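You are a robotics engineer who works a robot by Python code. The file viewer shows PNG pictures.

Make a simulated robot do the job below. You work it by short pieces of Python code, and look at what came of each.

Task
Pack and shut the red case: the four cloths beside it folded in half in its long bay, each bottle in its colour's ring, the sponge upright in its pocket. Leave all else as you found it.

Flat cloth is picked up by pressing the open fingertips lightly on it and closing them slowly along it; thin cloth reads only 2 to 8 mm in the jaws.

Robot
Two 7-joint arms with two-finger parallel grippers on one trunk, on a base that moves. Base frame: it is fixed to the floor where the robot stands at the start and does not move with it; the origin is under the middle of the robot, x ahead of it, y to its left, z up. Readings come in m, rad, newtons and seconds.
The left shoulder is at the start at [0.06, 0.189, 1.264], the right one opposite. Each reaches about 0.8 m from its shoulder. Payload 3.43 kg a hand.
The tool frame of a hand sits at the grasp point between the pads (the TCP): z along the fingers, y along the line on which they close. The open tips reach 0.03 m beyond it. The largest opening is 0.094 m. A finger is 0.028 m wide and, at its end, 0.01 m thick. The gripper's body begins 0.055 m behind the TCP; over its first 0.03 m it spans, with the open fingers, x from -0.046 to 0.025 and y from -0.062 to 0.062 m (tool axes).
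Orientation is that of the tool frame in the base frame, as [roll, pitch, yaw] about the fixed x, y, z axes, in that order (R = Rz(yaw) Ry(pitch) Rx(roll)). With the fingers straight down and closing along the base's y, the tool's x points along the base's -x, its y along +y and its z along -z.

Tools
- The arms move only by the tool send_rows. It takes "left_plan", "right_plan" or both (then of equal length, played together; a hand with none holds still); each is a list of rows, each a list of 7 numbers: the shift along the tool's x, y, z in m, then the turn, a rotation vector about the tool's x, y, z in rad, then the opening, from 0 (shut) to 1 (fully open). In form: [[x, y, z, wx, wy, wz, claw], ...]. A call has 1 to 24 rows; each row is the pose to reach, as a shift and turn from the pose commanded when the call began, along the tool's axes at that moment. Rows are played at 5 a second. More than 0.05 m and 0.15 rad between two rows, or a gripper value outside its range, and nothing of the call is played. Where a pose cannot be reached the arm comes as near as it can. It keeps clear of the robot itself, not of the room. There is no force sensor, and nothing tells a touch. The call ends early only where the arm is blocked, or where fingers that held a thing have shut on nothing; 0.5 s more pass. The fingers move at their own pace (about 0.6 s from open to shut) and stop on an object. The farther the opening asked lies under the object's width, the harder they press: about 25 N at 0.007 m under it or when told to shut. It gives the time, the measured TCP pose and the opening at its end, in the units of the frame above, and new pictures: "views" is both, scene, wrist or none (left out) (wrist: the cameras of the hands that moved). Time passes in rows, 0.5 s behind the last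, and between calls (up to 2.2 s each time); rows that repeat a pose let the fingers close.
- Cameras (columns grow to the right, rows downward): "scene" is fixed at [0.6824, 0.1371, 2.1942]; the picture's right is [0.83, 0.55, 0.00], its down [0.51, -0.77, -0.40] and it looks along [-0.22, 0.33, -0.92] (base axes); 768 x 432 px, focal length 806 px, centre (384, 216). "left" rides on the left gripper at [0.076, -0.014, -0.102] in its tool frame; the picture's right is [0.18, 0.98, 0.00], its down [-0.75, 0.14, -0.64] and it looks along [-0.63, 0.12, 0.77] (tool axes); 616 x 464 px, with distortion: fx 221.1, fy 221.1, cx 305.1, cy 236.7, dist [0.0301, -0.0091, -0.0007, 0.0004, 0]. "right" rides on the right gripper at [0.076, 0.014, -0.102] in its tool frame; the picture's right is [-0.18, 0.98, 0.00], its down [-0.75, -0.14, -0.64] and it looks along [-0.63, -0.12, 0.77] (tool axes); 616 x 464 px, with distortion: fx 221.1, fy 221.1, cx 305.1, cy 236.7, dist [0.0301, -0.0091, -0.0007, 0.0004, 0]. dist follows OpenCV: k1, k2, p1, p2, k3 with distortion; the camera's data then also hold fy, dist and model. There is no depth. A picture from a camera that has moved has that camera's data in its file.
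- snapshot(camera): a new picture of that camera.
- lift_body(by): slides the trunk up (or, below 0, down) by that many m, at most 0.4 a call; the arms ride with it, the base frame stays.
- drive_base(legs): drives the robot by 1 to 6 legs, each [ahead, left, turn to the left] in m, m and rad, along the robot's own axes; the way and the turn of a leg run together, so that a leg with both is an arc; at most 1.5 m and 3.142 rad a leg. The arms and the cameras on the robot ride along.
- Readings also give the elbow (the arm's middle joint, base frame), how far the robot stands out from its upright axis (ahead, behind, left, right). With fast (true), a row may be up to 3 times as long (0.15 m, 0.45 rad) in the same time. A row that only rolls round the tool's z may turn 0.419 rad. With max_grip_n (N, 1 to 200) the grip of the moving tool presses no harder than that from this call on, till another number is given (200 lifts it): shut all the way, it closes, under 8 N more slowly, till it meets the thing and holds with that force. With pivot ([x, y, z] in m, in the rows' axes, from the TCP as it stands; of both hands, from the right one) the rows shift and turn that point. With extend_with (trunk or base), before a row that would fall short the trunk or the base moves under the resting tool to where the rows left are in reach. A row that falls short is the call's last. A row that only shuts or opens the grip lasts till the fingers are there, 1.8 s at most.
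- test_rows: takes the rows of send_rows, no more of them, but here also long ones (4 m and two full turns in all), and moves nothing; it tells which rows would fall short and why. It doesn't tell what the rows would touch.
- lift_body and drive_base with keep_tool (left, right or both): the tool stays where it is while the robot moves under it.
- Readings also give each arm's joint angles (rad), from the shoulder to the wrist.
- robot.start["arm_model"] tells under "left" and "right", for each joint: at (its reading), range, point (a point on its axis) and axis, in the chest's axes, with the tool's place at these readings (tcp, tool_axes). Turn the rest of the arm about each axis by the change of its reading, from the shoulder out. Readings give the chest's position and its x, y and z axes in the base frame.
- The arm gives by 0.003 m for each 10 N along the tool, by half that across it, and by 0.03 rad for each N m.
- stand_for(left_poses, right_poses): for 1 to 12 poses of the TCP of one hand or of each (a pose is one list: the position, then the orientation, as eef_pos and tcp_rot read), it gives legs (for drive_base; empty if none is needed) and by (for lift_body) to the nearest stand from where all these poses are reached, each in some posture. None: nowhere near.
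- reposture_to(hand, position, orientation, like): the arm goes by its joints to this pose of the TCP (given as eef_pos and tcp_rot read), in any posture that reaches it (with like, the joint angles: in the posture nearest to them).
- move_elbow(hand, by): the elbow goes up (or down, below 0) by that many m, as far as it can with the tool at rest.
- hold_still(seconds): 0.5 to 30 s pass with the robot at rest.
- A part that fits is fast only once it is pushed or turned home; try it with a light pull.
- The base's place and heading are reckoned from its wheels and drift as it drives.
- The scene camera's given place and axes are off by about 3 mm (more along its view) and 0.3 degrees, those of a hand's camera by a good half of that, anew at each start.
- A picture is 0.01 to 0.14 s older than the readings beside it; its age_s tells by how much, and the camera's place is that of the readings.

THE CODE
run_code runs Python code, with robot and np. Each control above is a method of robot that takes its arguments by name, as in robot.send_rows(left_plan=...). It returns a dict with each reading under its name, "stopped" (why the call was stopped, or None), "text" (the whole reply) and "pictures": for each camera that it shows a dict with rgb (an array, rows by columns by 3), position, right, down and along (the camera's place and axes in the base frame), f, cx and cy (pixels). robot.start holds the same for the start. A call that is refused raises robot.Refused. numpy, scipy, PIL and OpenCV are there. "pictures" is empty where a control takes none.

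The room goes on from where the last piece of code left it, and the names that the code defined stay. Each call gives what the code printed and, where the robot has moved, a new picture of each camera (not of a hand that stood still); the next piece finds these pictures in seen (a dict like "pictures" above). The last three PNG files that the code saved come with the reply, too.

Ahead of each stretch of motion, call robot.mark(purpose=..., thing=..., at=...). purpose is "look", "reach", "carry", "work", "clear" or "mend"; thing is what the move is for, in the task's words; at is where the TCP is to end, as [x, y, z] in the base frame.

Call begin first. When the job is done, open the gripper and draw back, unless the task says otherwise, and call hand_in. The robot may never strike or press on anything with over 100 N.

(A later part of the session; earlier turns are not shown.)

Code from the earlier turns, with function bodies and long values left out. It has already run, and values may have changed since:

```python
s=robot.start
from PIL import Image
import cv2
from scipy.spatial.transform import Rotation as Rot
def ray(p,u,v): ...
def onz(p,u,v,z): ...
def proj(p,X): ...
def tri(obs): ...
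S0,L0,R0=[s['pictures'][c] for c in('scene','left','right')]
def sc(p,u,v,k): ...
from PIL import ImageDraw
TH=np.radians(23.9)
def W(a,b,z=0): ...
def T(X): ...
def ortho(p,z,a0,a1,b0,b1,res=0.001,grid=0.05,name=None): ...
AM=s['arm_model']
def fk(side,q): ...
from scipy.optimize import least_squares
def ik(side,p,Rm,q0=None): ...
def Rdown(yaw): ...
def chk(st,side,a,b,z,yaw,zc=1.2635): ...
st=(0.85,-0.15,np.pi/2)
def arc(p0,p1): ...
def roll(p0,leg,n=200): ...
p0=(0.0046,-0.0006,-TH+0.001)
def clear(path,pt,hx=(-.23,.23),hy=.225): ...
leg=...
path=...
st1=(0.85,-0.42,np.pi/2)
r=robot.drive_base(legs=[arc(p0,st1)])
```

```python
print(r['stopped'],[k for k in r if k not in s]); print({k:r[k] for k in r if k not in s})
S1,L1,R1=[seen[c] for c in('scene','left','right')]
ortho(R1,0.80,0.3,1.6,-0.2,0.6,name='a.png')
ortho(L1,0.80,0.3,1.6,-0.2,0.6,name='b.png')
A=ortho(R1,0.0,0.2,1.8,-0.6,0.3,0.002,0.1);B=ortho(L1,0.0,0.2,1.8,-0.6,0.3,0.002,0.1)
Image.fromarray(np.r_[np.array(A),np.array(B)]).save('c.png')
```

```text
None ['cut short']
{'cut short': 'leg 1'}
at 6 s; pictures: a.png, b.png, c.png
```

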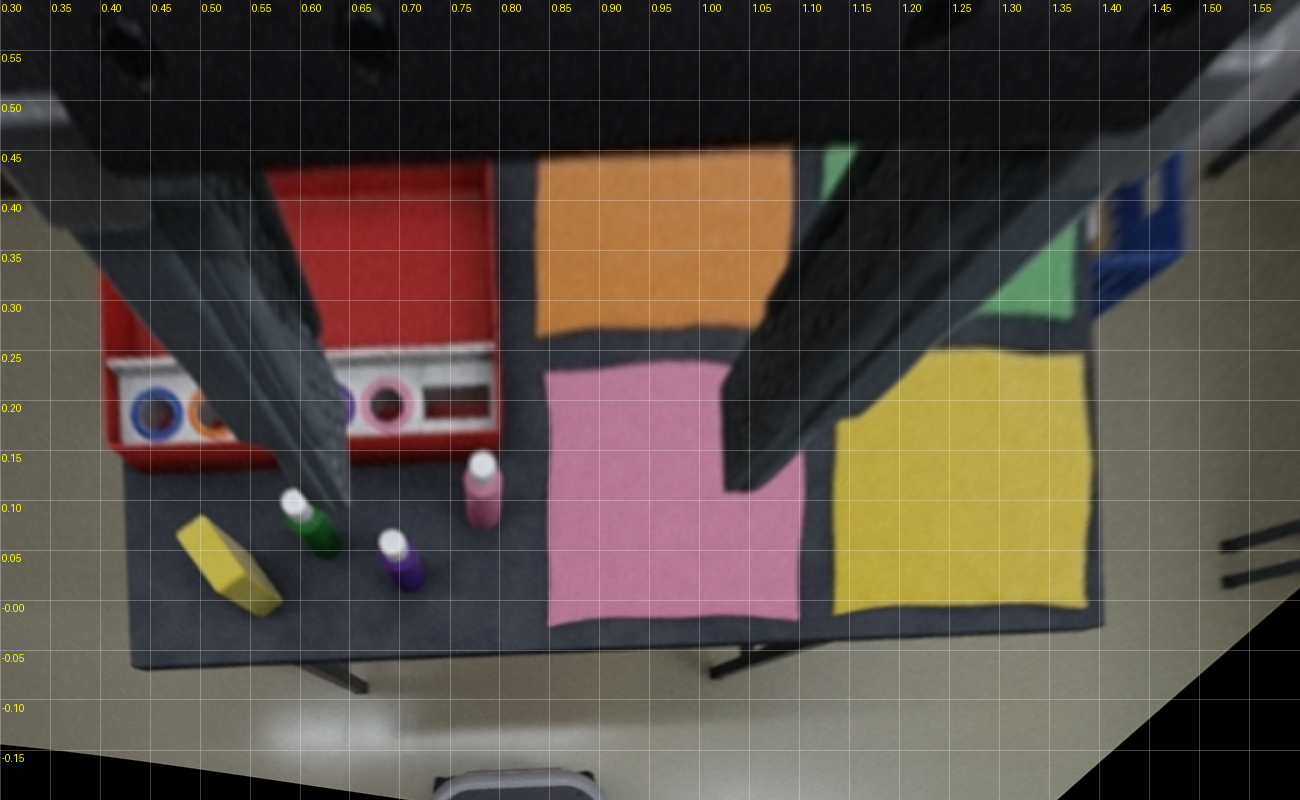

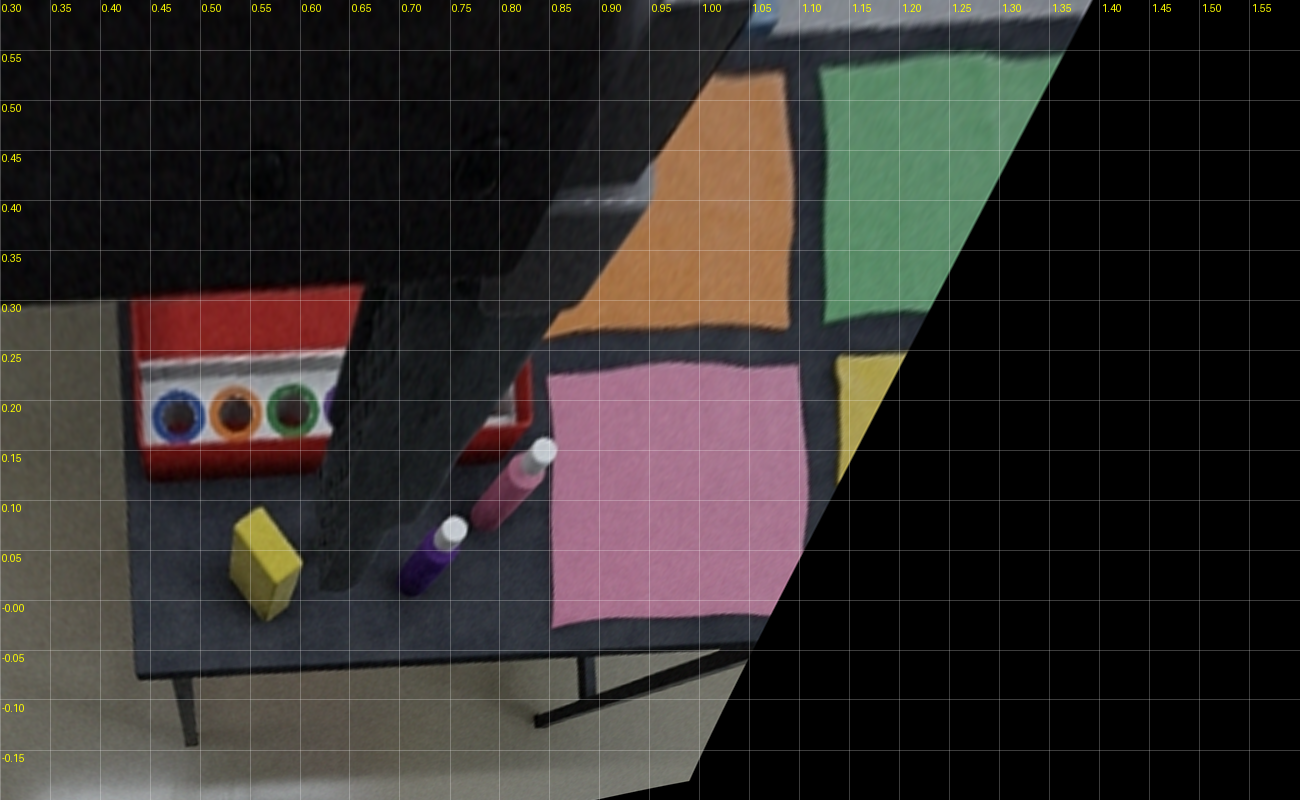

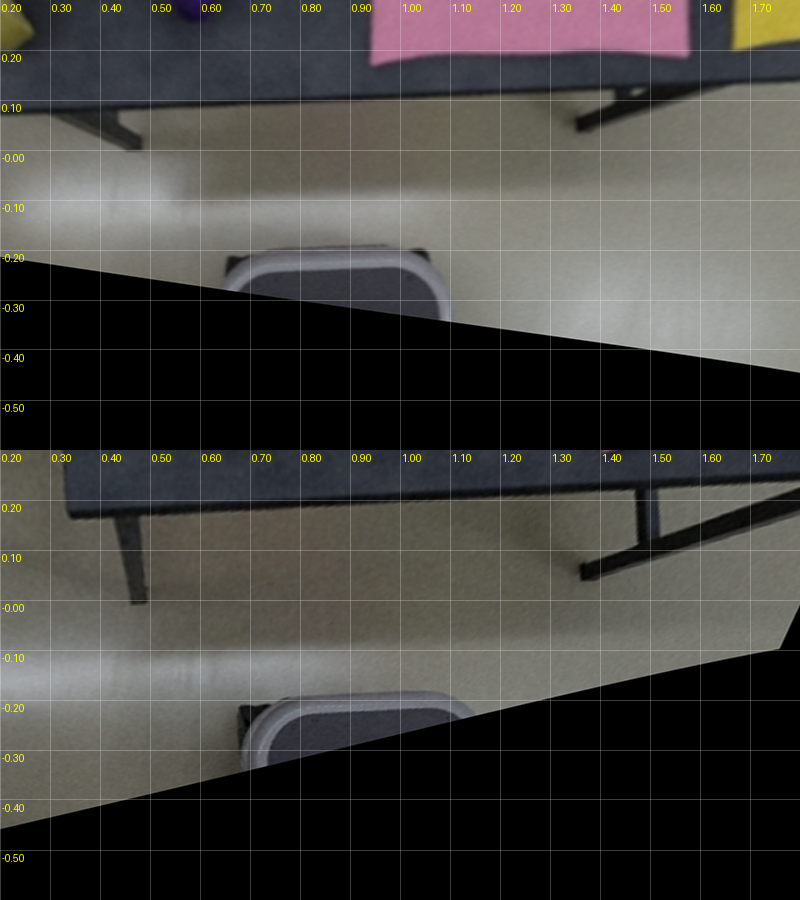

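```python
class Fr:
    def __init__(s,th,o=(0,0)):
        s.th=th;s.o=np.array([o[0],o[1],0.]);s.R=Rot.from_euler('z',th).as_matrix()
    def W(s,X): return np.array(X,float)@s.R.T+s.o
    def T(s,X): return (np.array(X,float)-s.o)@s.R
F0=Fr(TH);F=Fr(TH)
def ortho(p,z,a0,a1,b0,b1,res=0.001,grid=0.05,name=None,fr=None,gam=1):
    fr=fr or (F0 if p['f']>500 else F)
    a=np.arange(a0,a1-1e-9,res);b=np.arange(b1,b0+1e-9,-res);A,B=np.meshgrid(a,b)
    Xf=fr.W(np.stack([A,B,np.full_like(A,z)],-1).reshape(-1,3));uv=proj(p,Xf)
    dep=(Xf-p['position'])@p['along']; lat=np.linalg.norm(np.cross(Xf-p['position'],p['along']),axis=1)
    uv[(dep<=0)|(lat>2.1*dep)]=-10
    uv=uv.reshape(*A.shape,2).astype(np.float32)
    arr=cv2.remap(p['rgb'],uv[...,0],uv[...,1],cv2.INTER_CUBIC)
    if gam!=1: arr=(255*(arr/255)**gam).astype(np.uint8)
    im=Image.fromarray(arr)
    if grid:
        d=ImageDraw.Draw(im,'RGBA')
        for g in np.arange(np.ceil(a0/grid-1e-6)*grid,a1,grid):
            x=(g-a0)/res;d.line([x,0,x,im.height],fill=(255,255,255,60));d.text((x+2,2),'%.2f'%g,fill=(255,255,0))
        for g in np.arange(np.ceil(b0/grid-1e-6)*grid,b1,grid):
            y=(b1-g)/res;d.line([0,y,im.width,y],fill=(255,255,255,60));d.text((2,y+2),'%.2f'%g,fill=(255,255,0))
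    if name: im.save(name)
    return im
def cloth(p,ctr,z=0.80,half=0.15,seed=None,fr=None):
    a0,b1=ctr[0]-half,ctr[1]+half;res=0.0005
    im=np.array(ortho(p,z,a0,ctr[0]+half,ctr[1]-half,b1,res,0,fr=fr)).astype(float)
    im=cv2.GaussianBlur(im,(0,0),1.5);seed=seed or ctr
    i,j=int((b1-seed[1])/res),int((seed[0]-a0)/res)
    c=np.median(im[i-15:i+15,j-15:j+15].reshape(-1,3),0);ch=c-c.mean()
    m=(((im-im.mean(2,keepdims=True))@ch)/(ch@ch)>0.5).astype(np.uint8)
    n,lab=cv2.connectedComponents(m);ii,jj=np.nonzero(lab==lab[i,j])
    P=np.stack([a0+jj*res,b1-ii*res],1)
    cs=np.array([P[np.argsort(P@d)[-6:]].mean(0) for d in ((-1,-1),(1,-1),(1,1),(-1,1))])
    return cs,P
def fit2(A,B):
    # B ~ R A + t
    A=np.array(A);B=np.array(B);a=A-A.mean(0);b=B-B.mean(0)
    th=np.arctan2((a[:,0]*b[:,1]-a[:,1]*b[:,0]).sum(),(a*b).sum());R2=np.array([[np.cos(th),-np.sin(th)],[np.sin(th),np.cos(th)]])
    t=B.mean(0)-R2@A.mean(0);return th,t,B-(A@R2.T+t)
CC={'pink':(.98,.10),'orange':(.98,.392),'yellow':(1.265,.10),'green':(1.265,.392)}
cs0={n:cloth(S0,c,seed=(c[0]-.05,c[1]+.1))[0] for n,c in CC.items()}
print(cs0)
for nm,p in(('R1',R1),('L1',L1)):
    for n,sd in (('pink',(.9,.1)),('orange',(1.0,.3)),('yellow',(1.17,.03) if nm=='R1' else (1.15,.23))):
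        print(nm,n,cloth(p,CC[n],seed=sd,half=.16)[0].tolist())
```

```text
{'pink': array([[0.8541, 0.0873],
       [1.1094, 0.1308],
       [1.1049, 0.2233],
       [0.8568, 0.2279]]), 'orange': array([[0.8502, 0.268 ],
       [1.0981, 0.2632],
       [1.1049, 0.5142],
       [0.8585, 0.5187]]), 'yellow': array([[1.1444, 0.137 ],
       [1.2827, 0.1597],
       [1.284 , 0.2321],
       [1.1441, 0.2273]]), 'green': array([[1.1357, 0.2671],
       [1.2843, 0.27  ],
       [1.2889, 0.5223],
       [1.1436, 0.5182]])}
R1 pink [[0.8489999999999999, -0.023833333333333356], [1.09675, -0.017250000000000015], [1.0264166666666668, 0.2329166666666667], [0.8474999999999998, 0.22666666666666668]]
R1 orange [[0.8387499999999998, 0.26675000000000004], [1.0580833333333335, 0.2776666666666667], [1.0856666666666666, 0.4485833333333334], [0.8422499999999998, 0.43775000000000003]]
R1 yellow [[1.1349166666666666, -0.011666666666666678], [1.38275, -0.0040000000000000036], [1.3785, 0.24191666666666667], [1.1395, 0.17708333333333334]]
L1 pink [[0.8525, -0.026250000000000023], [1.0695, -0.014250000000000013], [1.09625, 0.233], [0.8487499999999999, 0.22275]]
L1 orange [[0.8476666666666667, 0.26383333333333336], [1.0845833333333332, 0.274], [1.07825, 0.5232500000000001], [1.0099166666666666, 0.51975]]
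L1 yellow [[1.1372499999999999, 0.1185], [1.1385000000000003, 0.11891666666666667], [1.2043333333333333, 0.24616666666666664], [1.1384166666666666, 0.24141666666666664]]
at 6 s; pictures: none, as the robot has not moved
```

```python
A=[(0.8568,0.2279),(0.8568,0.2279),(0.8502,0.268),(1.0981,0.2632),(1.1049,0.2233),(1.1049,0.5142),(1.1441,0.2273)]
B=[(0.8475,0.2267),(0.8487,0.2228),(0.8387,0.2668),(1.0846,0.274),(1.0963,0.233),(1.0783,0.5233),(1.1384,0.2414)]
def refit(A,B,th=None):
    global F
    t0,t,res=fit2(A,B)
    if th is not None:
        t0=th;R2=np.array([[np.cos(th),-np.sin(th)],[np.sin(th),np.cos(th)]]);t=np.mean(B,0)-R2@np.mean(A,0)
    print('refit',np.degrees(t0),np.mean(B,0)-np.mean(A,0),np.abs(res).max())
    F=Fr(F.th+t0,F.W([t[0],t[1],0])[:2])
refit(A,B,np.radians(2.45))
last=r
def base():
    x,y,h=last['robot x, y, heading'];p=F.T([x,y,0]);return np.array([p[0],p[1],h-F.th])
print(base())
def meas(side,rr=None):
    rr=rr or last;return np.array(rr[side+'_eef_pos']),Rot.from_euler('xyz',rr[side+'_tcp_rot']).as_matrix()
CMD={};OP={'left':1.,'right':1.}
def sync():
    for sd in('left','right'): CMD[sd]=meas(sd)
sync()
def Rt(xdeg,ta=0,tb=0):
    # fingers down, tool x at xdeg in the table frame; then tilt about a, b (deg)
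    return Rot.from_euler('xy',[ta,tb],degrees=True).as_matrix()@Rot.from_euler('xyz',[180,0,xdeg],degrees=True).as_matrix()
RL,RR=Rt(180),Rt(0)
def torow(side,p,Rm,op):
    P0,Q0=CMD[side];return [float(x) for x in np.r_[Q0.T@(F.W(p)-P0),Rot.from_matrix(Q0.T@F.R@Rm).as_rotvec(),op]]
def cur(side): return F.T(CMD[side][0]),F.R.T@CMD[side][1]
def test(L=None,R=None):
    kw={}
    if L: kw['left_plan']=[torow('left',*w) for w in L]
    if R: kw['right_plan']=[torow('right',*w) for w in R]
    print(robot.test_rows(**kw)['text'])
db=base()[:2]-np.array([0.85,-0.15])
def two(a,b,z,op=0.5,h=0.095,d=(0,0)): return ([a-h+d[0],b+d[1],z],RL,op),([a+h+d[0],b+d[1],z],RR,op)
for seq in ([(.98,.10,1.0),(.98,.10,.83),(.98,.10,1.04),(.65,.3,1.06),(.65,.375,.96),(.65,.26,.85)],[(.98,.10,1.0),(1.265,.10,.95),(1.265,.10,.83),(1.265,.10,1.04),(.98,.2,1.05),(.65,.3,1.06)],[(.98,.2,1.0),(.98,.392,.95),(.98,.392,.83),(.98,.392,1.0),(.95,.3,1.04),(.65,.3,1.06)]):
    ws=[two(*x,d=db) for x in seq];test([w[0] for w in ws],[w[1] for w in ws])
```

```text
refit 2.45 [-0.0119  0.0052] 0.0035090144179457106
[ 0.8361 -0.4209  1.5731]
every row is in reach
left hand would fall short: row 3 (row 3: the arm would meet the robot's body; short by 0.028 m and 0.0 rad; another posture of the arm reaches the last pose; with extend_with the robot looks for a place from which the rows are in reach)
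every row is in reach
at 6 s; pictures: scene
```

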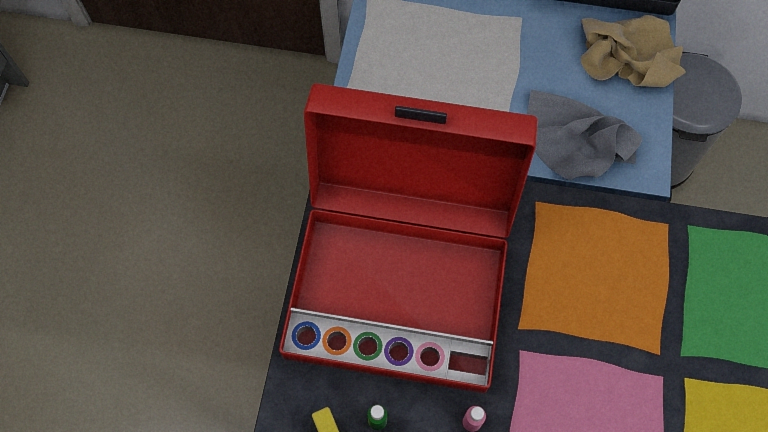

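```python
robot.mark(purpose="reach",thing="pink cloth",at=list(map(float,F.W([0.49,0.13,1.2]))))
lg=arc(base(),(0.85,-0.15,np.pi/2));lg[2]=0.;print(lg)
last=robot.drive_base(legs=[lg]);print(last['text']);sync();print(base())
```

```text
[0.27090750891725873, -0.014181327951440057, 0.0]
clock: 8.3
left_eef_pos: [0.396, 0.3047, 1.2053]
left_tcp_rot: [-3.135, -0.002, -1.107]
left_width: 0.0939
left_joint angles: [0.66, -0.058, 0.265, 2.112, 0.005, 0.826, -0.658]
left_elbow: [0.596, 0.2059, 1.5709]
right_eef_pos: [0.6509, 0.5067, 1.2184]
right_tcp_rot: [-3.141, 0.002, -1.112]
right_width: 0.0939
right_joint angles: [-0.674, 0.22, 0.169, 1.798, -0.002, 0.951, 0.675]
right_elbow: [0.8712, 0.4028, 1.552]
trunk travel left (down, up): [-0.836, 0.154]
robot x, y, heading: [0.8446, 0.2124, 2.032]
stands out: [0.4, 0.25, 0.43, 0.28]
chest position: [0.8416, 0.2127, 1.2634]
chest axes: [[-0.4438, 0.8961, -0.0018], [-0.8961, -0.4438, -0.001], [-0.0017, 0.0011, 1.0]]
[ 0.8518 -0.1471  1.5721]
at 8 s; pictures: scene, right, left
```

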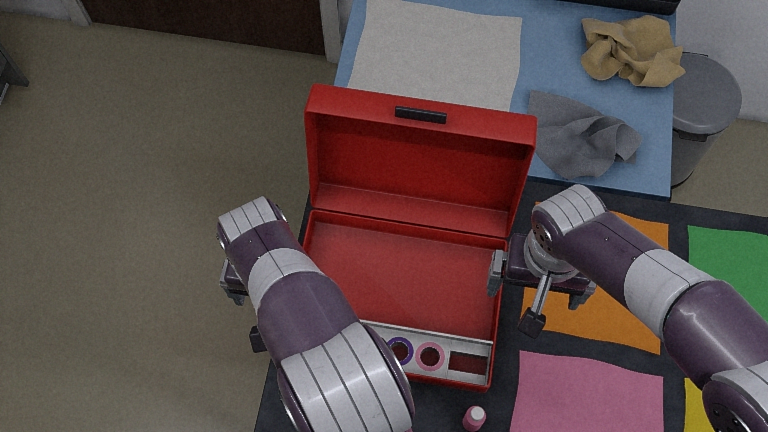

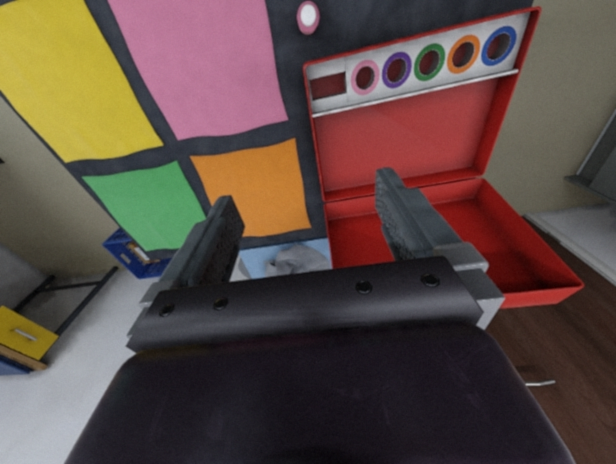

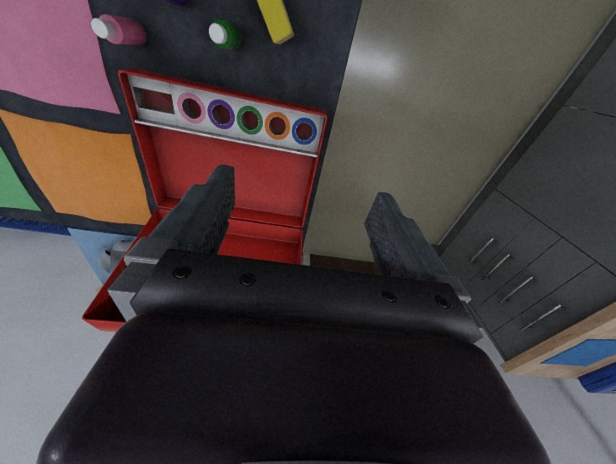

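```python
S2,L2,R2=[seen[c] for c in('scene','left','right')]
def crop(p,u0,v0,u1,v1,k,name=None,gam=1,step=10):
    a=p['rgb'][v0:v1,u0:u1]
    if gam!=1:a=(255*(a/255)**gam).astype(np.uint8)
    im=Image.fromarray(a).resize(((u1-u0)*k,(v1-v0)*k),Image.BICUBIC);d=ImageDraw.Draw(im,'RGBA')
    if step:
        for u in range(-(-u0//step)*step,u1,step):
            x=(u-u0+.5)*k;d.line([x,0,x,8],fill='yellow');d.text((x+2,8),str(u),fill='yellow')
        for v in range(-(-v0//step)*step,v1,step):
            y=(v-v0+.5)*k;d.line([0,y,8,y],fill='yellow');d.text((10,y-4),str(v),fill='yellow')
    if name:im.save(name)
    return im
crop(R2,290,0,600,320,4,'a.png',.8);crop(L2,70,0,350,340,4,'b.png',.8)
A=ortho(R2,0.80,0.4,1.45,-0.05,0.6);B=ortho(L2,0.80,0.4,1.45,-0.05,0.6)
Image.fromarray(np.r_[np.array(A),np.array(B)]).save('c.png')
```

```text
at 8 s; pictures: a.png, b.png, c.png
```

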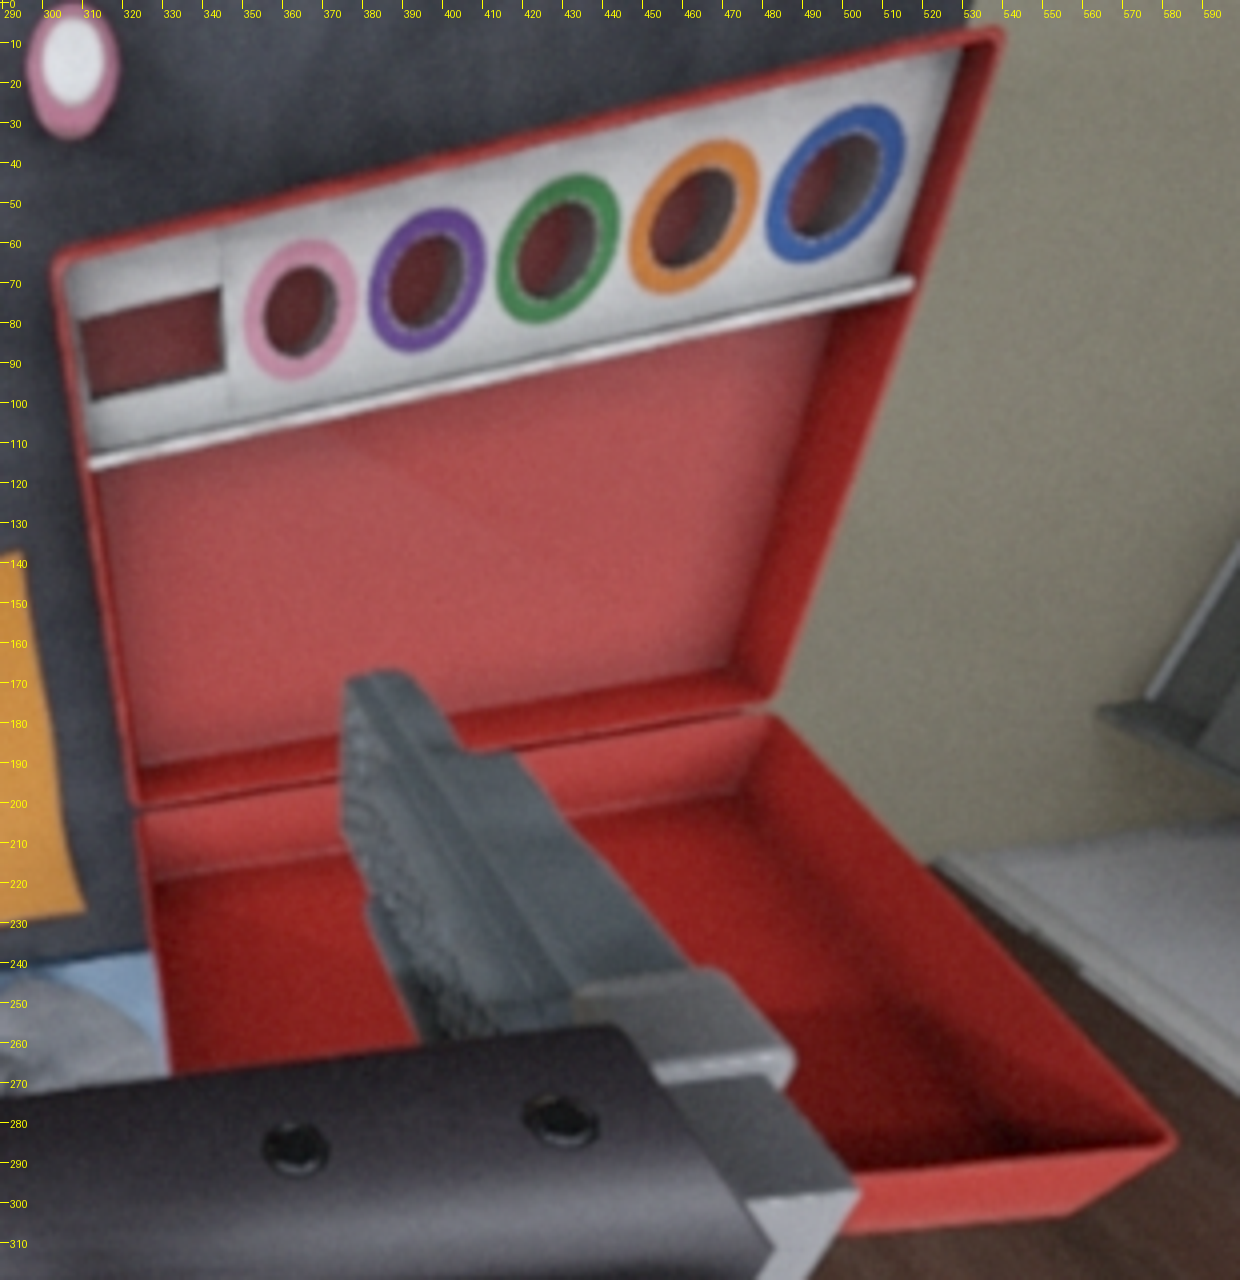

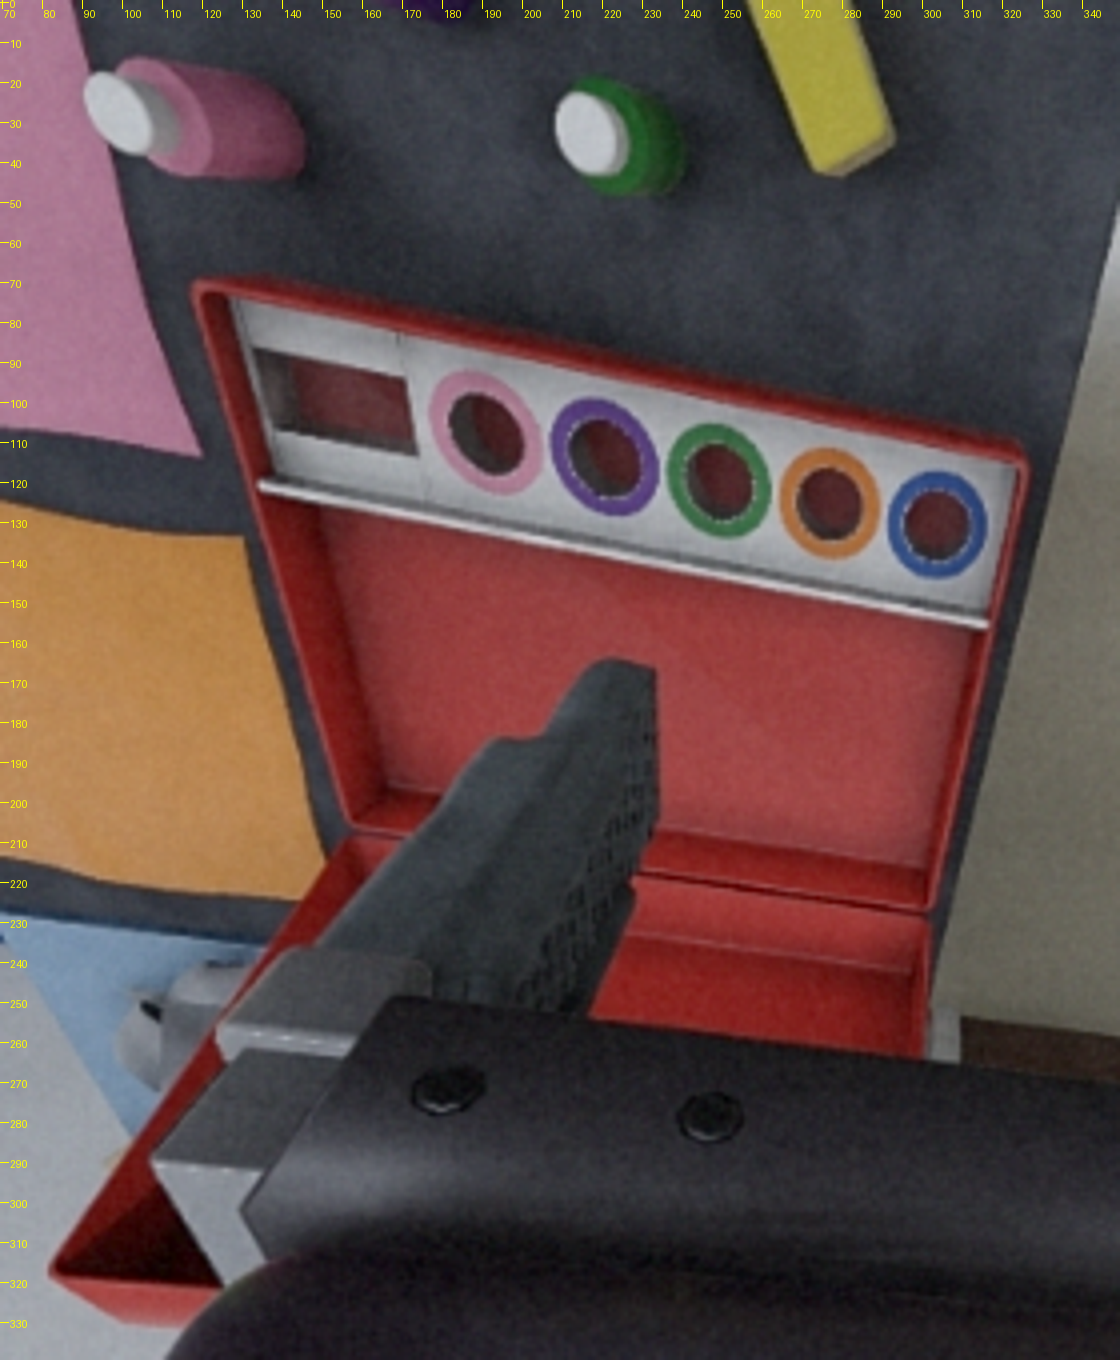

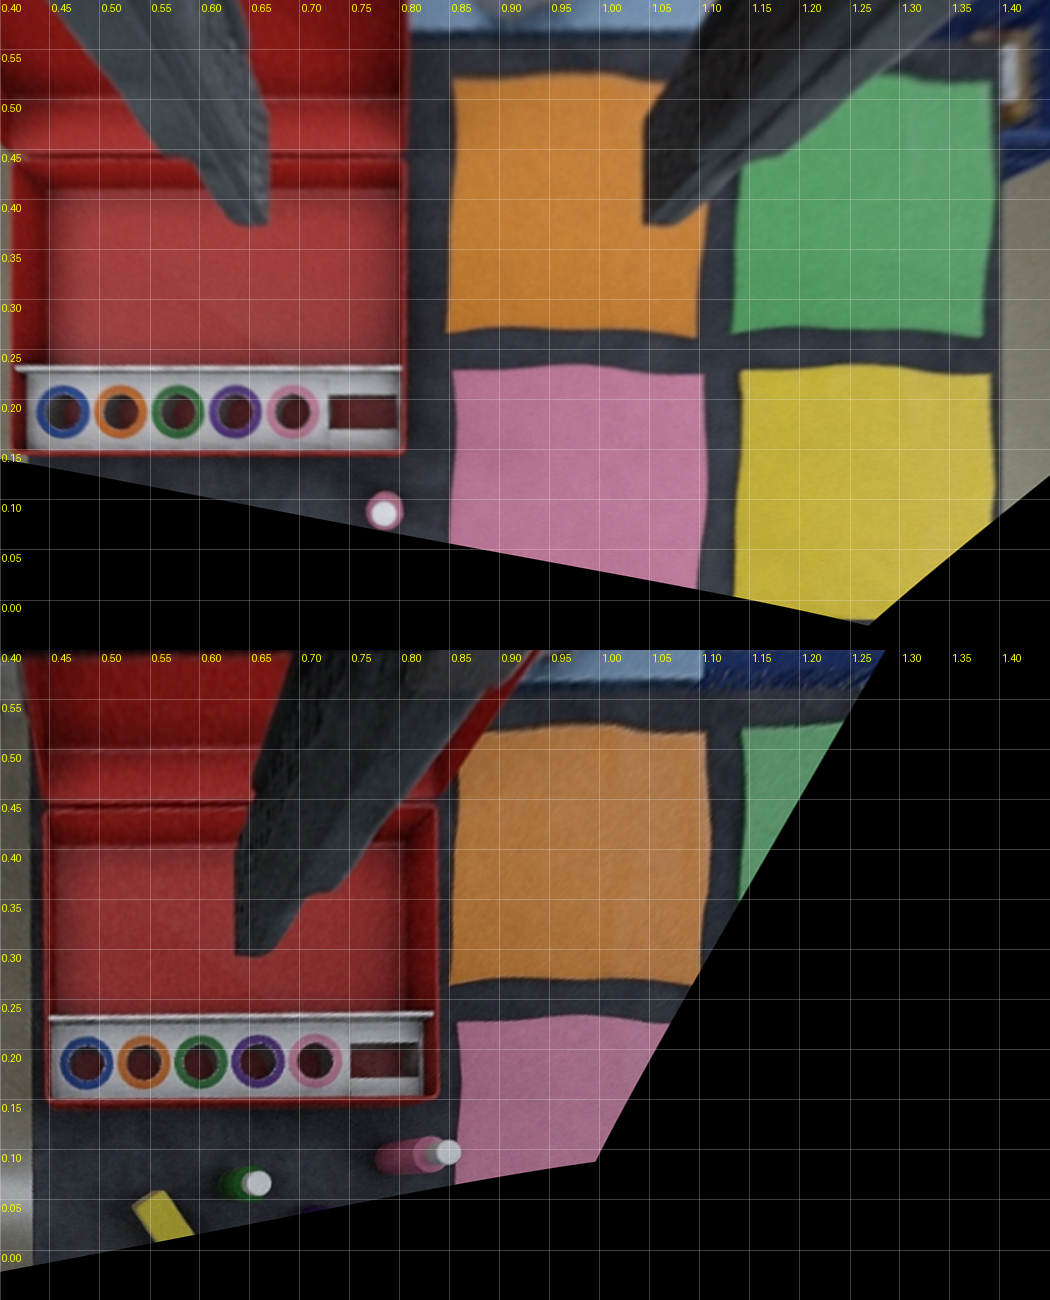

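```python
def cr(p,u0,v0,k): return lambda x,y:(p,u0+x/k-.5,v0+y/k-.5)
r_=cr(R2,290,0,4);l_=cr(L2,70,0,4)
M={'blue':((835,183),(937,525)),'orange':((694,217),(830,503)),'green':((558,249),(718,480)),'purple':((427,280),(605,457)),'pink':((301,310),(486,433)),
'divL':((912,283),(988,625)),'divR':((90,464),(259,485)),'rimNL':((995,35),(1021,447)),'rimNR':((60,258),(201,289)),'rimFL':((774,698),(930,903)),'rimFR':((136,802),(354,824)),'floorFL':((727,665),(924,868)),'floorFR':((140,766),(388,790)),
'pockNL':((221,287),(407,377)),'pockFL':((225,369),(417,456)),'pockNR':((80,322),(252,346)),'pockFR':((92,399),(270,428)),'pcap':((72,61),(118,113)),'orNL':((23,551),(245,536))}
for n,(a,b) in M.items():
    X,e=tri([r_(*a),l_(*b)]);print(n,F.T(X),e)
for n,p,sd in(('pink',R2,(.95,.15)),('pink',L2,(.92,.18)),('orange',R2,(.95,.35)),('orange',L2,(.95,.35)),('yellow',R2,(1.25,.15)),('green',R2,(1.3,.33))):
    print(n,np.round(cloth(p,CC[n],seed=sd)[0],4).tolist())
for n,(a,b) in M.items():
    pass
# cloth corner heights
cR=cloth(R2,CC['orange'],seed=(.95,.35))[0];cL=cloth(L2,CC['orange'],seed=(.95,.35))[0]
print(F.T(tri([(R2,*proj(R2,F.W([*cR[0],.8]))),(L2,*proj(L2,F.W([*cL[0],.8])))])[0]))
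cR=cloth(R2,CC['pink'],seed=(.95,.15))[0];cL=cloth(L2,CC['pink'],seed=(.92,.18))[0]
print(F.T(tri([(R2,*proj(R2,F.W([*cR[3],.8]))),(L2,*proj(L2,F.W([*cL[3],.8])))])[0]))
```

```text
blue [0.4873 0.1799 0.8368] [0.0029, 0.0029]
orange [0.5402 0.1803 0.8363] [0.0029, 0.0029]
green [0.5938 0.1804 0.8372] [0.0027, 0.0027]
purple [0.6465 0.1809 0.836 ] [0.0023, 0.0023]
pink [0.6998 0.1813 0.8364] [0.002, 0.002]
divL [0.4532 0.2186 0.85  ] [0.0032, 0.0032]
divR [0.8005 0.2206 0.8496] [0.0015, 0.0015]
rimNL [0.456  0.1405 0.8532] [0.0065, 0.0065]
rimNR [0.8001 0.145  0.8525] [0.0002, 0.0002]
rimFL [0.4497 0.404  0.8474] [0.0051, 0.0051]
rimFR [0.8028 0.4088 0.8459] [0.0005, 0.0005]
floorFL [0.4551 0.4003 0.8115] [0.0036, 0.0036]
floorFR [0.7974 0.4029 0.8132] [0.0005, 0.0005]
pockNL [0.7333 0.1668 0.8319] [0.0022, 0.0022]
pockFL [0.7337 0.1974 0.8349] [0.0014, 0.0014]
pockNR [0.796  0.1673 0.8351] [0.0019, 0.0019]
pockFR [0.7953 0.1973 0.8391] [0.0009, 0.0009]
pcap [0.7863 0.0921 0.8912] [0.0013, 0.0013]
orNL [0.8441 0.2644 0.8046] [0.0018, 0.0018]
pink [[0.8496, 0.0578], [1.0953, 0.0126], [1.1022, 0.224], [0.8535, 0.2288]]
pink [[0.8544, 0.067], [0.995, 0.0898], [1.0681, 0.2265], [0.8581, 0.2273]]
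orange [[0.8478, 0.2699], [1.0942, 0.266], [1.0596, 0.515], [0.8563, 0.518]]
orange [[0.85, 0.2673], [1.092, 0.2673], [1.1022, 0.5145], [0.8744, 0.5413]]
yellow [[1.1341, 0.0045], [1.3882, 0.0762], [1.3873, 0.2238], [1.1415, 0.2278]]
green [[1.1321, 0.2688], [1.3796, 0.2658], [1.3866, 0.515], [1.1443, 0.4343]]
[0.8478 0.2675 0.8031]
[0.853  0.2261 0.8071]
at 8 s; pictures: none, as the robot has not moved
```

```python
from scipy.interpolate import PchipInterpolator
def plan(L=None,R=None,v=0.042,w=0.135,ramp=1.5,nmin=1):
    # L,R: lists of (pos,Rm,open) in the table frame; v may be a list per segment
    ws={k:x for k,x in(('left',L),('right',R)) if x};n=len(next(iter(ws.values())))
    K={k:np.array([[0]*6+[OP[k]]]+[torow(k,*q) for q in x],float) for k,x in ws.items()}
    vs=np.array(v if np.ndim(v) else [v]*n,float)
    seg=np.array([max(max(np.linalg.norm(A[i+1,:3]-A[i,:3])/vs[i],np.linalg.norm(A[i+1,3:6]-A[i,3:6])/w,abs(A[i+1,6]-A[i,6])/0.35,1e-3) for A in K.values()) for i in range(n)])
    t=np.r_[0,np.cumsum(seg)];u=np.linspace(0,t[-1],1500)
    sp={k:PchipInterpolator(t,A) for k,A in K.items()};vv=vs[np.clip(np.searchsorted(t,u[1:])-1,0,n-1)]
    c=np.max([np.maximum(np.maximum(np.linalg.norm(np.diff(f(u)[:,:3],axis=0),axis=1)/vv,np.linalg.norm(np.diff(f(u)[:,3:6],axis=0),axis=1)/w),abs(np.diff(f(u)[:,6]))/0.35) for f in sp.values()],0)
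    c=np.r_[0,np.cumsum(c+1e-9)];N=max(nmin,int(np.ceil(c[-1]+min(ramp,c[-1]))));rp=min(ramp,N/2)
    tt=np.linspace(0,N,N*50+1);vel=np.minimum(1,np.minimum(tt,N-tt)/rp+1e-6);ss=np.cumsum(vel);ss=(ss-ss[0])/(ss[-1]-ss[0])*c[-1]
    uu=np.interp(ss[50::50],c,u);out={}
    for k,f in sp.items():
        A=f(uu);A[-1]=K[k][-1];A[:,6]=np.clip(A[:,6],0,1);out[k]=A
    return out
def absrows(k,A):
    P0,Q0=CMD[k];return [(P0+Q0@x[:3],Q0@Rot.from_rotvec(x[3:6]).as_matrix(),x[6]) for x in A]
def play(pl,views='none',quiet=False,**kw):
    global last
    ab={k:absrows(k,A) for k,A in pl.items()};N=len(next(iter(ab.values())));nc=-(-N//24);per=-(-N//nc)
    for i in range(0,N,per):
        a={}
        for k,x in ab.items():
            P0,Q0=CMD[k];a[k+'_plan']=[[float(y) for y in np.r_[Q0.T@(P-P0),Rot.from_matrix(Q0.T@Q).as_rotvec(),o]] for P,Q,o in x[i:i+per]]
        last=robot.send_rows(**a,views=views,**kw)
        for k,x in ab.items():
            P,Q,o=x[min(i+per,N)-1];CMD[k]=(P,Q);OP[k]=float(o)
        extra={k:last[k] for k in last if k not in s}
        if last['stopped'] or extra:
            print('STOP/EXTRA',last['stopped'],extra)
            if last['stopped']: print(last['text']);report();return False
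    if not quiet: report(pl.keys(),N)
    return True
def report(sides=('left','right'),N=None):
    for k in sides:
        P,Q=meas(k);print(k,'rows',N,'at',F.T(P),'err mm',np.round(1e3*(F.T(P)-cur(k)[0]),1),'rot',np.round(Rot.from_matrix(F.R.T@Q@CMD[k][1].T@F.R).as_rotvec(),3),'w',last[k+'_width'],'chest',last['chest position'][2],'t',last['clock'])
def go(L=None,R=None,views='none',v=0.042,w=0.135,ramp=1.5,nmin=1,**kw): return play(plan(L,R,v,w,ramp,nmin),views,**kw)
def dry(pl):
    print(len(next(iter(pl.values()))),'rows:',robot.test_rows(**{k+'_plan':A[np.unique(np.linspace(0,len(A)-1,min(24,len(A))).round().astype(int))].tolist() for k,A in pl.items()})['text'])
def mark(purpose,thing,p): robot.mark(purpose=purpose,thing=thing,at=[float(x) for x in F.W(p)])
def both(seq,**kw):
    ws=[two(*x) for x in seq];return plan([w[0] for w in ws],[w[1] for w in ws],**kw)
print(cur('left'),cur('right'))
pl=plan([([0.80,0.115,1.04],Rt(198),0.62),([0.885,0.103,0.91],RL,0.5)],[([1.02,0.125,1.04],Rt(-18),0.62),([1.075,0.103,0.91],RR,0.5)])
dry(pl)
for x,y in zip(absrows('left',pl['left']),absrows('right',pl['right'])): print(F.T(x[0]),F.T(y[0]),round(x[2],2))
```

```text
(array([0.4908, 0.1347, 1.2053]), array([[ 0.0039, -1.    ,  0.0066],
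       [-1.    , -0.0039, -0.002 ],
       [ 0.002 , -0.0066, -1.    ]])) (array([0.8088, 0.2026, 1.2184]), array([[-0.0011, -1.    ,  0.0006],
       [-1.    ,  0.0011,  0.002 ],
       [-0.002 , -0.0006, -1.    ]]))
15 rows: every row is in reach
[0.5014 0.1343 1.2038] [0.8163 0.1999 1.2162] 0.99
[0.5303 0.1333 1.1982] [0.8364 0.1928 1.209 ] 0.95
[0.5619 0.132  1.1896] [0.8583 0.1849 1.1989] 0.92
[0.5936 0.1304 1.1784] [0.8802 0.177  1.1862] 0.88
[0.6256 0.1287 1.1645] [0.9023 0.1691 1.1709] 0.84
[0.6579 0.1267 1.1476] [0.9244 0.161  1.1527] 0.8
[0.6905 0.1244 1.1277] [0.9466 0.1528 1.1316] 0.76
[0.7234 0.1219 1.1046] [0.9689 0.1445 1.1074] 0.72
[0.7557 0.1192 1.0792] [0.9906 0.1363 1.0809] 0.68
[0.7867 0.1163 1.0522] [1.0112 0.1284 1.0528] 0.64
[0.8158 0.1133 1.0233] [1.0304 0.1209 1.0228] 0.6
[0.8402 0.1102 0.9903] [1.0463 0.1147 0.9896] 0.56
[0.8613 0.107  0.9551] [1.06   0.1092 0.9546] 0.53
[0.8789 0.1041 0.922 ] [1.0712 0.1046 0.9218] 0.51
[0.885 0.103 0.91 ] [1.075 0.103 0.91 ] 0.5
at 8 s; pictures: scene
```

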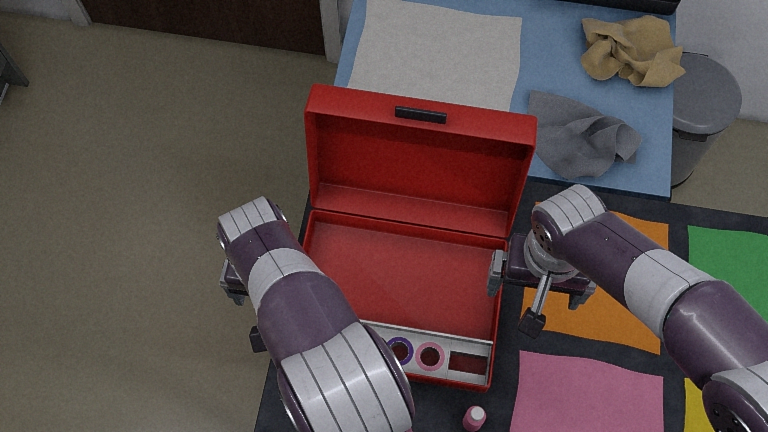

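```python
mark("reach","pink cloth",[0.885,0.103,0.832])
play(pl)
```

```text
STOP/EXTRA None {"left joints allow a turn about the tool's z of": [5.061, -6.283], "right joints allow a turn about the tool's z of": [4.712, -1.222]}
left rows 15 at [0.8862 0.1026 0.9114] err mm [ 1.2 -0.4  1.4] rot [0.006 0.005 0.004] w 0.0473 chest 1.2623 t 12.8
right rows 15 at [1.0763 0.1011 0.9111] err mm [ 1.3 -1.9  1.1] rot [-0.004  0.005  0.001] w 0.047 chest 1.2623 t 12.8
at 13 s; pictures: scene, right, left
```

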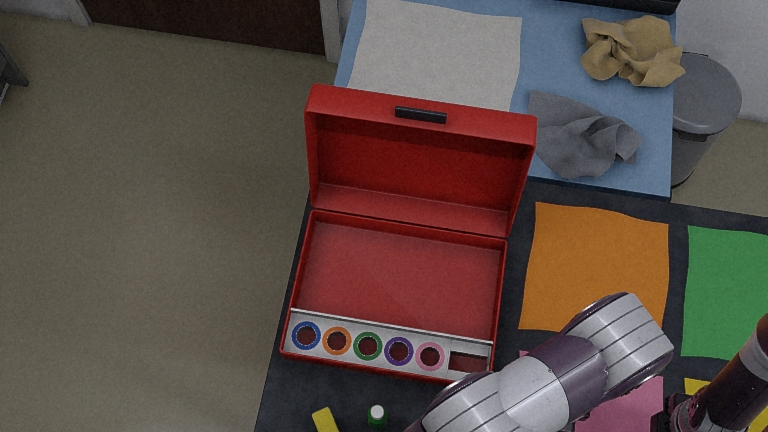

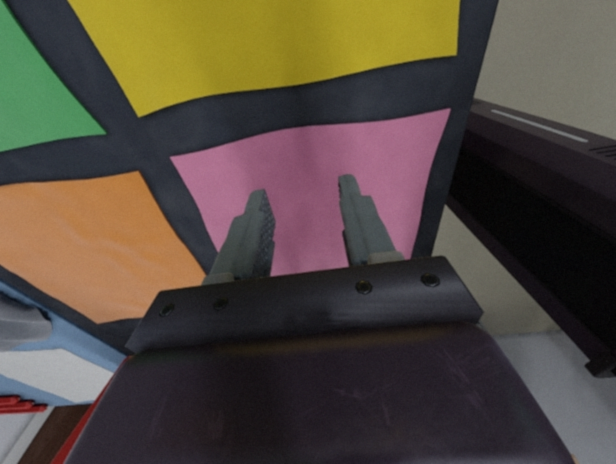

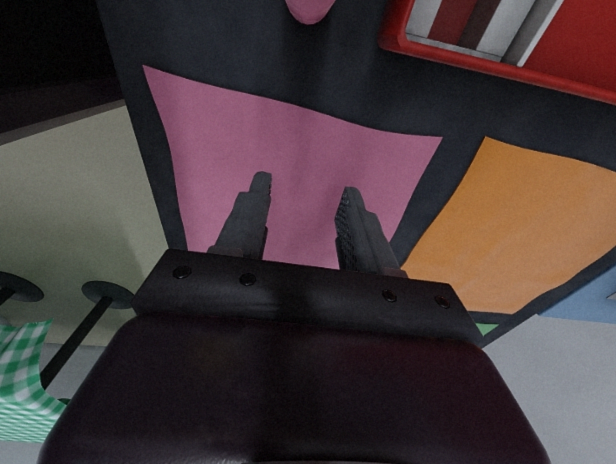

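```python
L3,R3=seen['left'],seen['right']
for z in (0.80,0.803,0.806):
    cl=cloth(L3,CC['pink'],z=z,seed=(.875,.05))[0];c_r=cloth(R3,CC['pink'],z=z,seed=(1.085,.05))[0]
    print(z,'L',cl[0],cl[3],'len',cl[3,1]-cl[0,1],'mid',(cl[0]+cl[3])/2,'R',c_r[1],c_r[2],c_r[2,1]-c_r[1,1],(c_r[1]+c_r[2])/2)
def tri_c(pa,pb,ctr,i,sa,sb):
    ca=cloth(pa,ctr,seed=sa)[0];cb=cloth(pb,ctr,seed=sb)[0]
    X,e=tri([(pa,*proj(pa,F.W([*ca[i],.8]))),(pb,*proj(pb,F.W([*cb[i],.8])))]);return F.T(X),e
print(tri_c(L3,L2,CC['pink'],3,(.875,.05),(.92,.18)),tri_c(L3,L2,CC['orange'],0,(.9,.3),(.92,.35)))
print(tri_c(R3,R2,CC['pink'],2,(1.085,.05),(.95,.15)),tri_c(R3,R2,CC['yellow'],3,(1.17,.15),(1.25,.15)),tri_c(R3,R2,CC['green'],0,(1.16,.3),(1.25,.33)))
A=ortho(L3,0.803,0.75,1.2,-0.08,0.3,.0006,.02);B=ortho(R3,0.803,0.75,1.2,-0.08,0.3,.0006,.02)
Image.fromarray(np.c_['1',np.array(A),np.array(B)] if 0 else np.concatenate([np.array(A),np.array(B)],1)).save('c.png')
```

```text
0.8 L [ 0.8434 -0.0295] [0.8476 0.2208] len 0.25025000000000003 mid [0.8455 0.0956] R [ 1.0921 -0.0247] [1.0984 0.2268] 0.2514166666666667 [1.0953 0.101 ]
0.803 L [ 0.8431 -0.0278] [0.8471 0.2188] len 0.24666666666666667 mid [0.8451 0.0955] R [ 1.0927 -0.0235] [1.0993 0.2244] 0.24791666666666673 [1.096  0.1005]
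0.806 L [ 0.8424 -0.026 ] [0.8467 0.217 ] len 0.24300000000000002 mid [0.8446 0.0955] R [ 1.0939 -0.0216] [1.1002 0.2224] 0.24400000000000002 [1.0971 0.1004]
(array([0.8484, 0.2201, 0.8088]), [0.0045, 0.0045]) (array([0.8417, 0.26  , 0.8063]), [0.0049, 0.0049])
(array([1.0996, 0.2233, 0.8047]), [0.0003, 0.0003]) (array([1.1364, 0.2264, 0.8081]), [0.0004, 0.0004]) (array([1.1297, 0.2673, 0.8036]), [0.0005, 0.0005])
at 13 s; pictures: c.png
```

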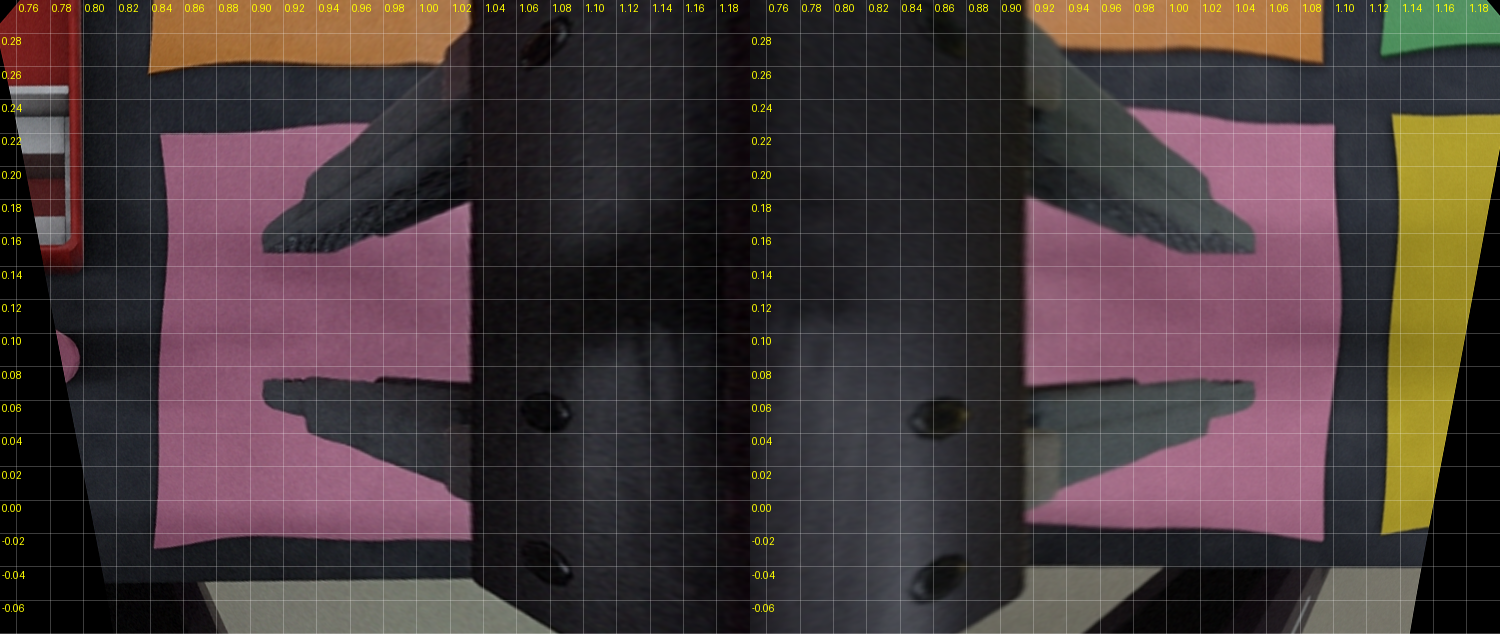

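```python
s=dict(s);s.update({"left joints allow a turn about the tool's z of":0,"right joints allow a turn about the tool's z of":0})
gl,gr=np.array([0.876,0.097]),np.array([1.071,0.1025])
go([([*gl,0.85],RL,.5),([*gl,0.830],RL,.5)],[([*gr,0.85],RR,.5),([*gr,0.830],RR,.5)],v=[0.03,0.01])
```

```text
left rows 6 at [0.8774 0.0953 0.8336] err mm [ 1.4 -1.7  3.6] rot [0.004 0.005 0.004] w 0.0475 chest 1.2589 t 14.5
right rows 6 at [1.072  0.1007 0.8326] err mm [ 1.  -1.8  2.6] rot [-0.     0.004 -0.001] w 0.047 chest 1.2589 t 14.5
at 15 s; pictures: scene, right, left
```

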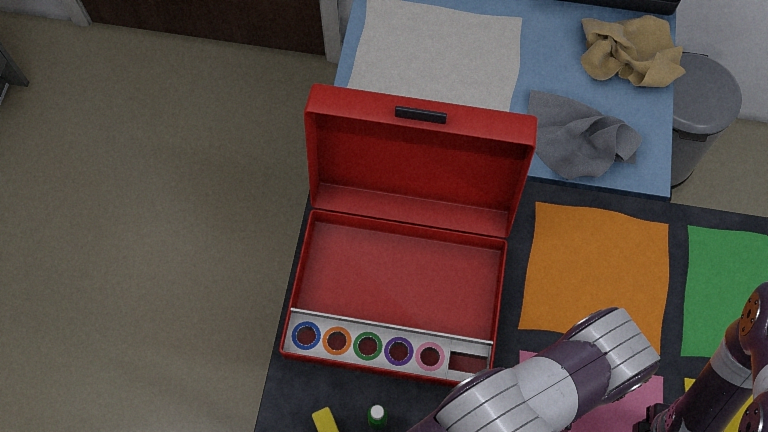

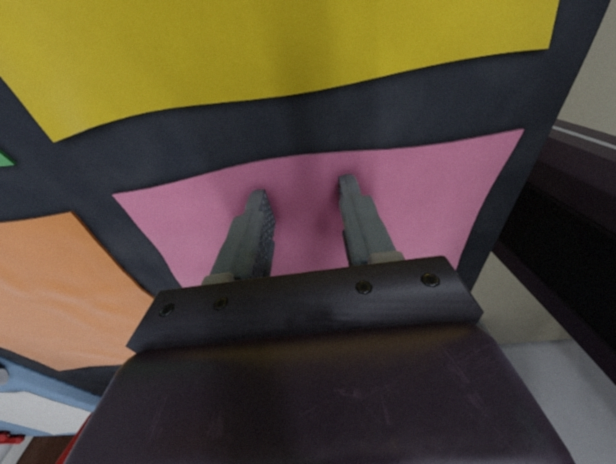

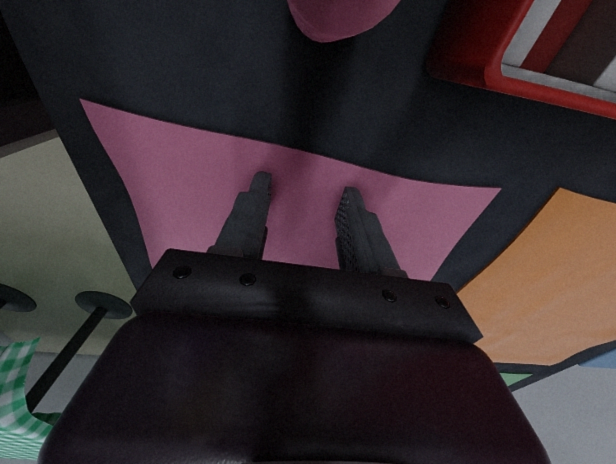

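```python
L4,R4=seen['left'],seen['right']
for i in (0,3): print('L',tri_c(L3,L4,CC['pink'],i,(.87,.03),(.87,.03)))
for i in (1,2): print('R',tri_c(R3,R4,CC['pink'],i,(1.075,.03),(1.075,.03)))
```

```text
L (array([ 0.8435, -0.0288,  0.801 ]), [0.0003, 0.0003])
L (array([0.8471, 0.219 , 0.8028]), [0.0, 0.0])
R (array([ 1.0935, -0.0222,  0.8044]), [0.0, 0.0])
R (array([1.0983, 0.226 , 0.8009]), [0.0004, 0.0004])
at 15 s; pictures: none, as the robot has not moved
```

```python
def grip(sides,ops,**kw):
    return play({k:np.array([[0,0,0,0,0,0,o] for o in ops],float) for k in sides},**kw)
mark("work","pink cloth",[*gl,0.832])
grip(('left','right'),[.43,.36,.29,.22,.15,.08,0.])
```

```text
STOP/EXTRA stopped in row 2 (left hand): the held thing left the tool; the commanded pose is now the measured one {'stopped in row 2 (left hand)': 'the held thing left the tool; the commanded pose is now the measured one'}
clock: 16.1
left_eef_pos: [0.7596, 0.4415, 0.8338]
left_tcp_rot: [-3.14, -0.002, -2.679]
left_width: 0.0325
left_joint angles: [-0.864, 0.942, 0.663, 1.677, 0.003, -0.14, -0.707]
left_elbow: [0.7609, 0.4441, 1.312]
right_eef_pos: [0.9314, 0.5324, 0.833]
right_tcp_rot: [-3.14, 0.004, 0.459]
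right_width: 0.0346
right_joint angles: [0.168, 0.805, 0.976, 1.756, -0.009, -0.398, -1.73]
right_elbow: [0.911, 0.6001, 1.302]
left joints allow a turn about the tool's z of: [2.269, -3.665]
right joints allow a turn about the tool's z of: [4.712, -1.222]
trunk travel left (down, up): [-0.831, 0.159]
robot x, y, heading: [0.8446, 0.2124, 2.032]
stands out: [0.39, 0.25, 0.28, 0.32]
chest position: [0.8444, 0.213, 1.2584]
chest axes: [[-0.4438, 0.8961, -0.0009], [-0.8961, -0.4438, 0.001], [0.0005, 0.0012, 1.0]]
stopped in row 2 (left hand): the held thing left the tool; the commanded pose is now the measured one
left rows None at [0.8773 0.0959 0.8338] err mm [ 1.3 -1.1  3.8] rot [-0.002  0.002  0.003] w 0.0325 chest 1.2584 t 16.1
right rows None at [1.0716 0.1011 0.833 ] err mm [ 0.6 -1.4  3. ] rot [ 0.002  0.004 -0.001] w 0.0346 chest 1.2584 t 16.1
at 16 s; pictures: scene, right, left
```

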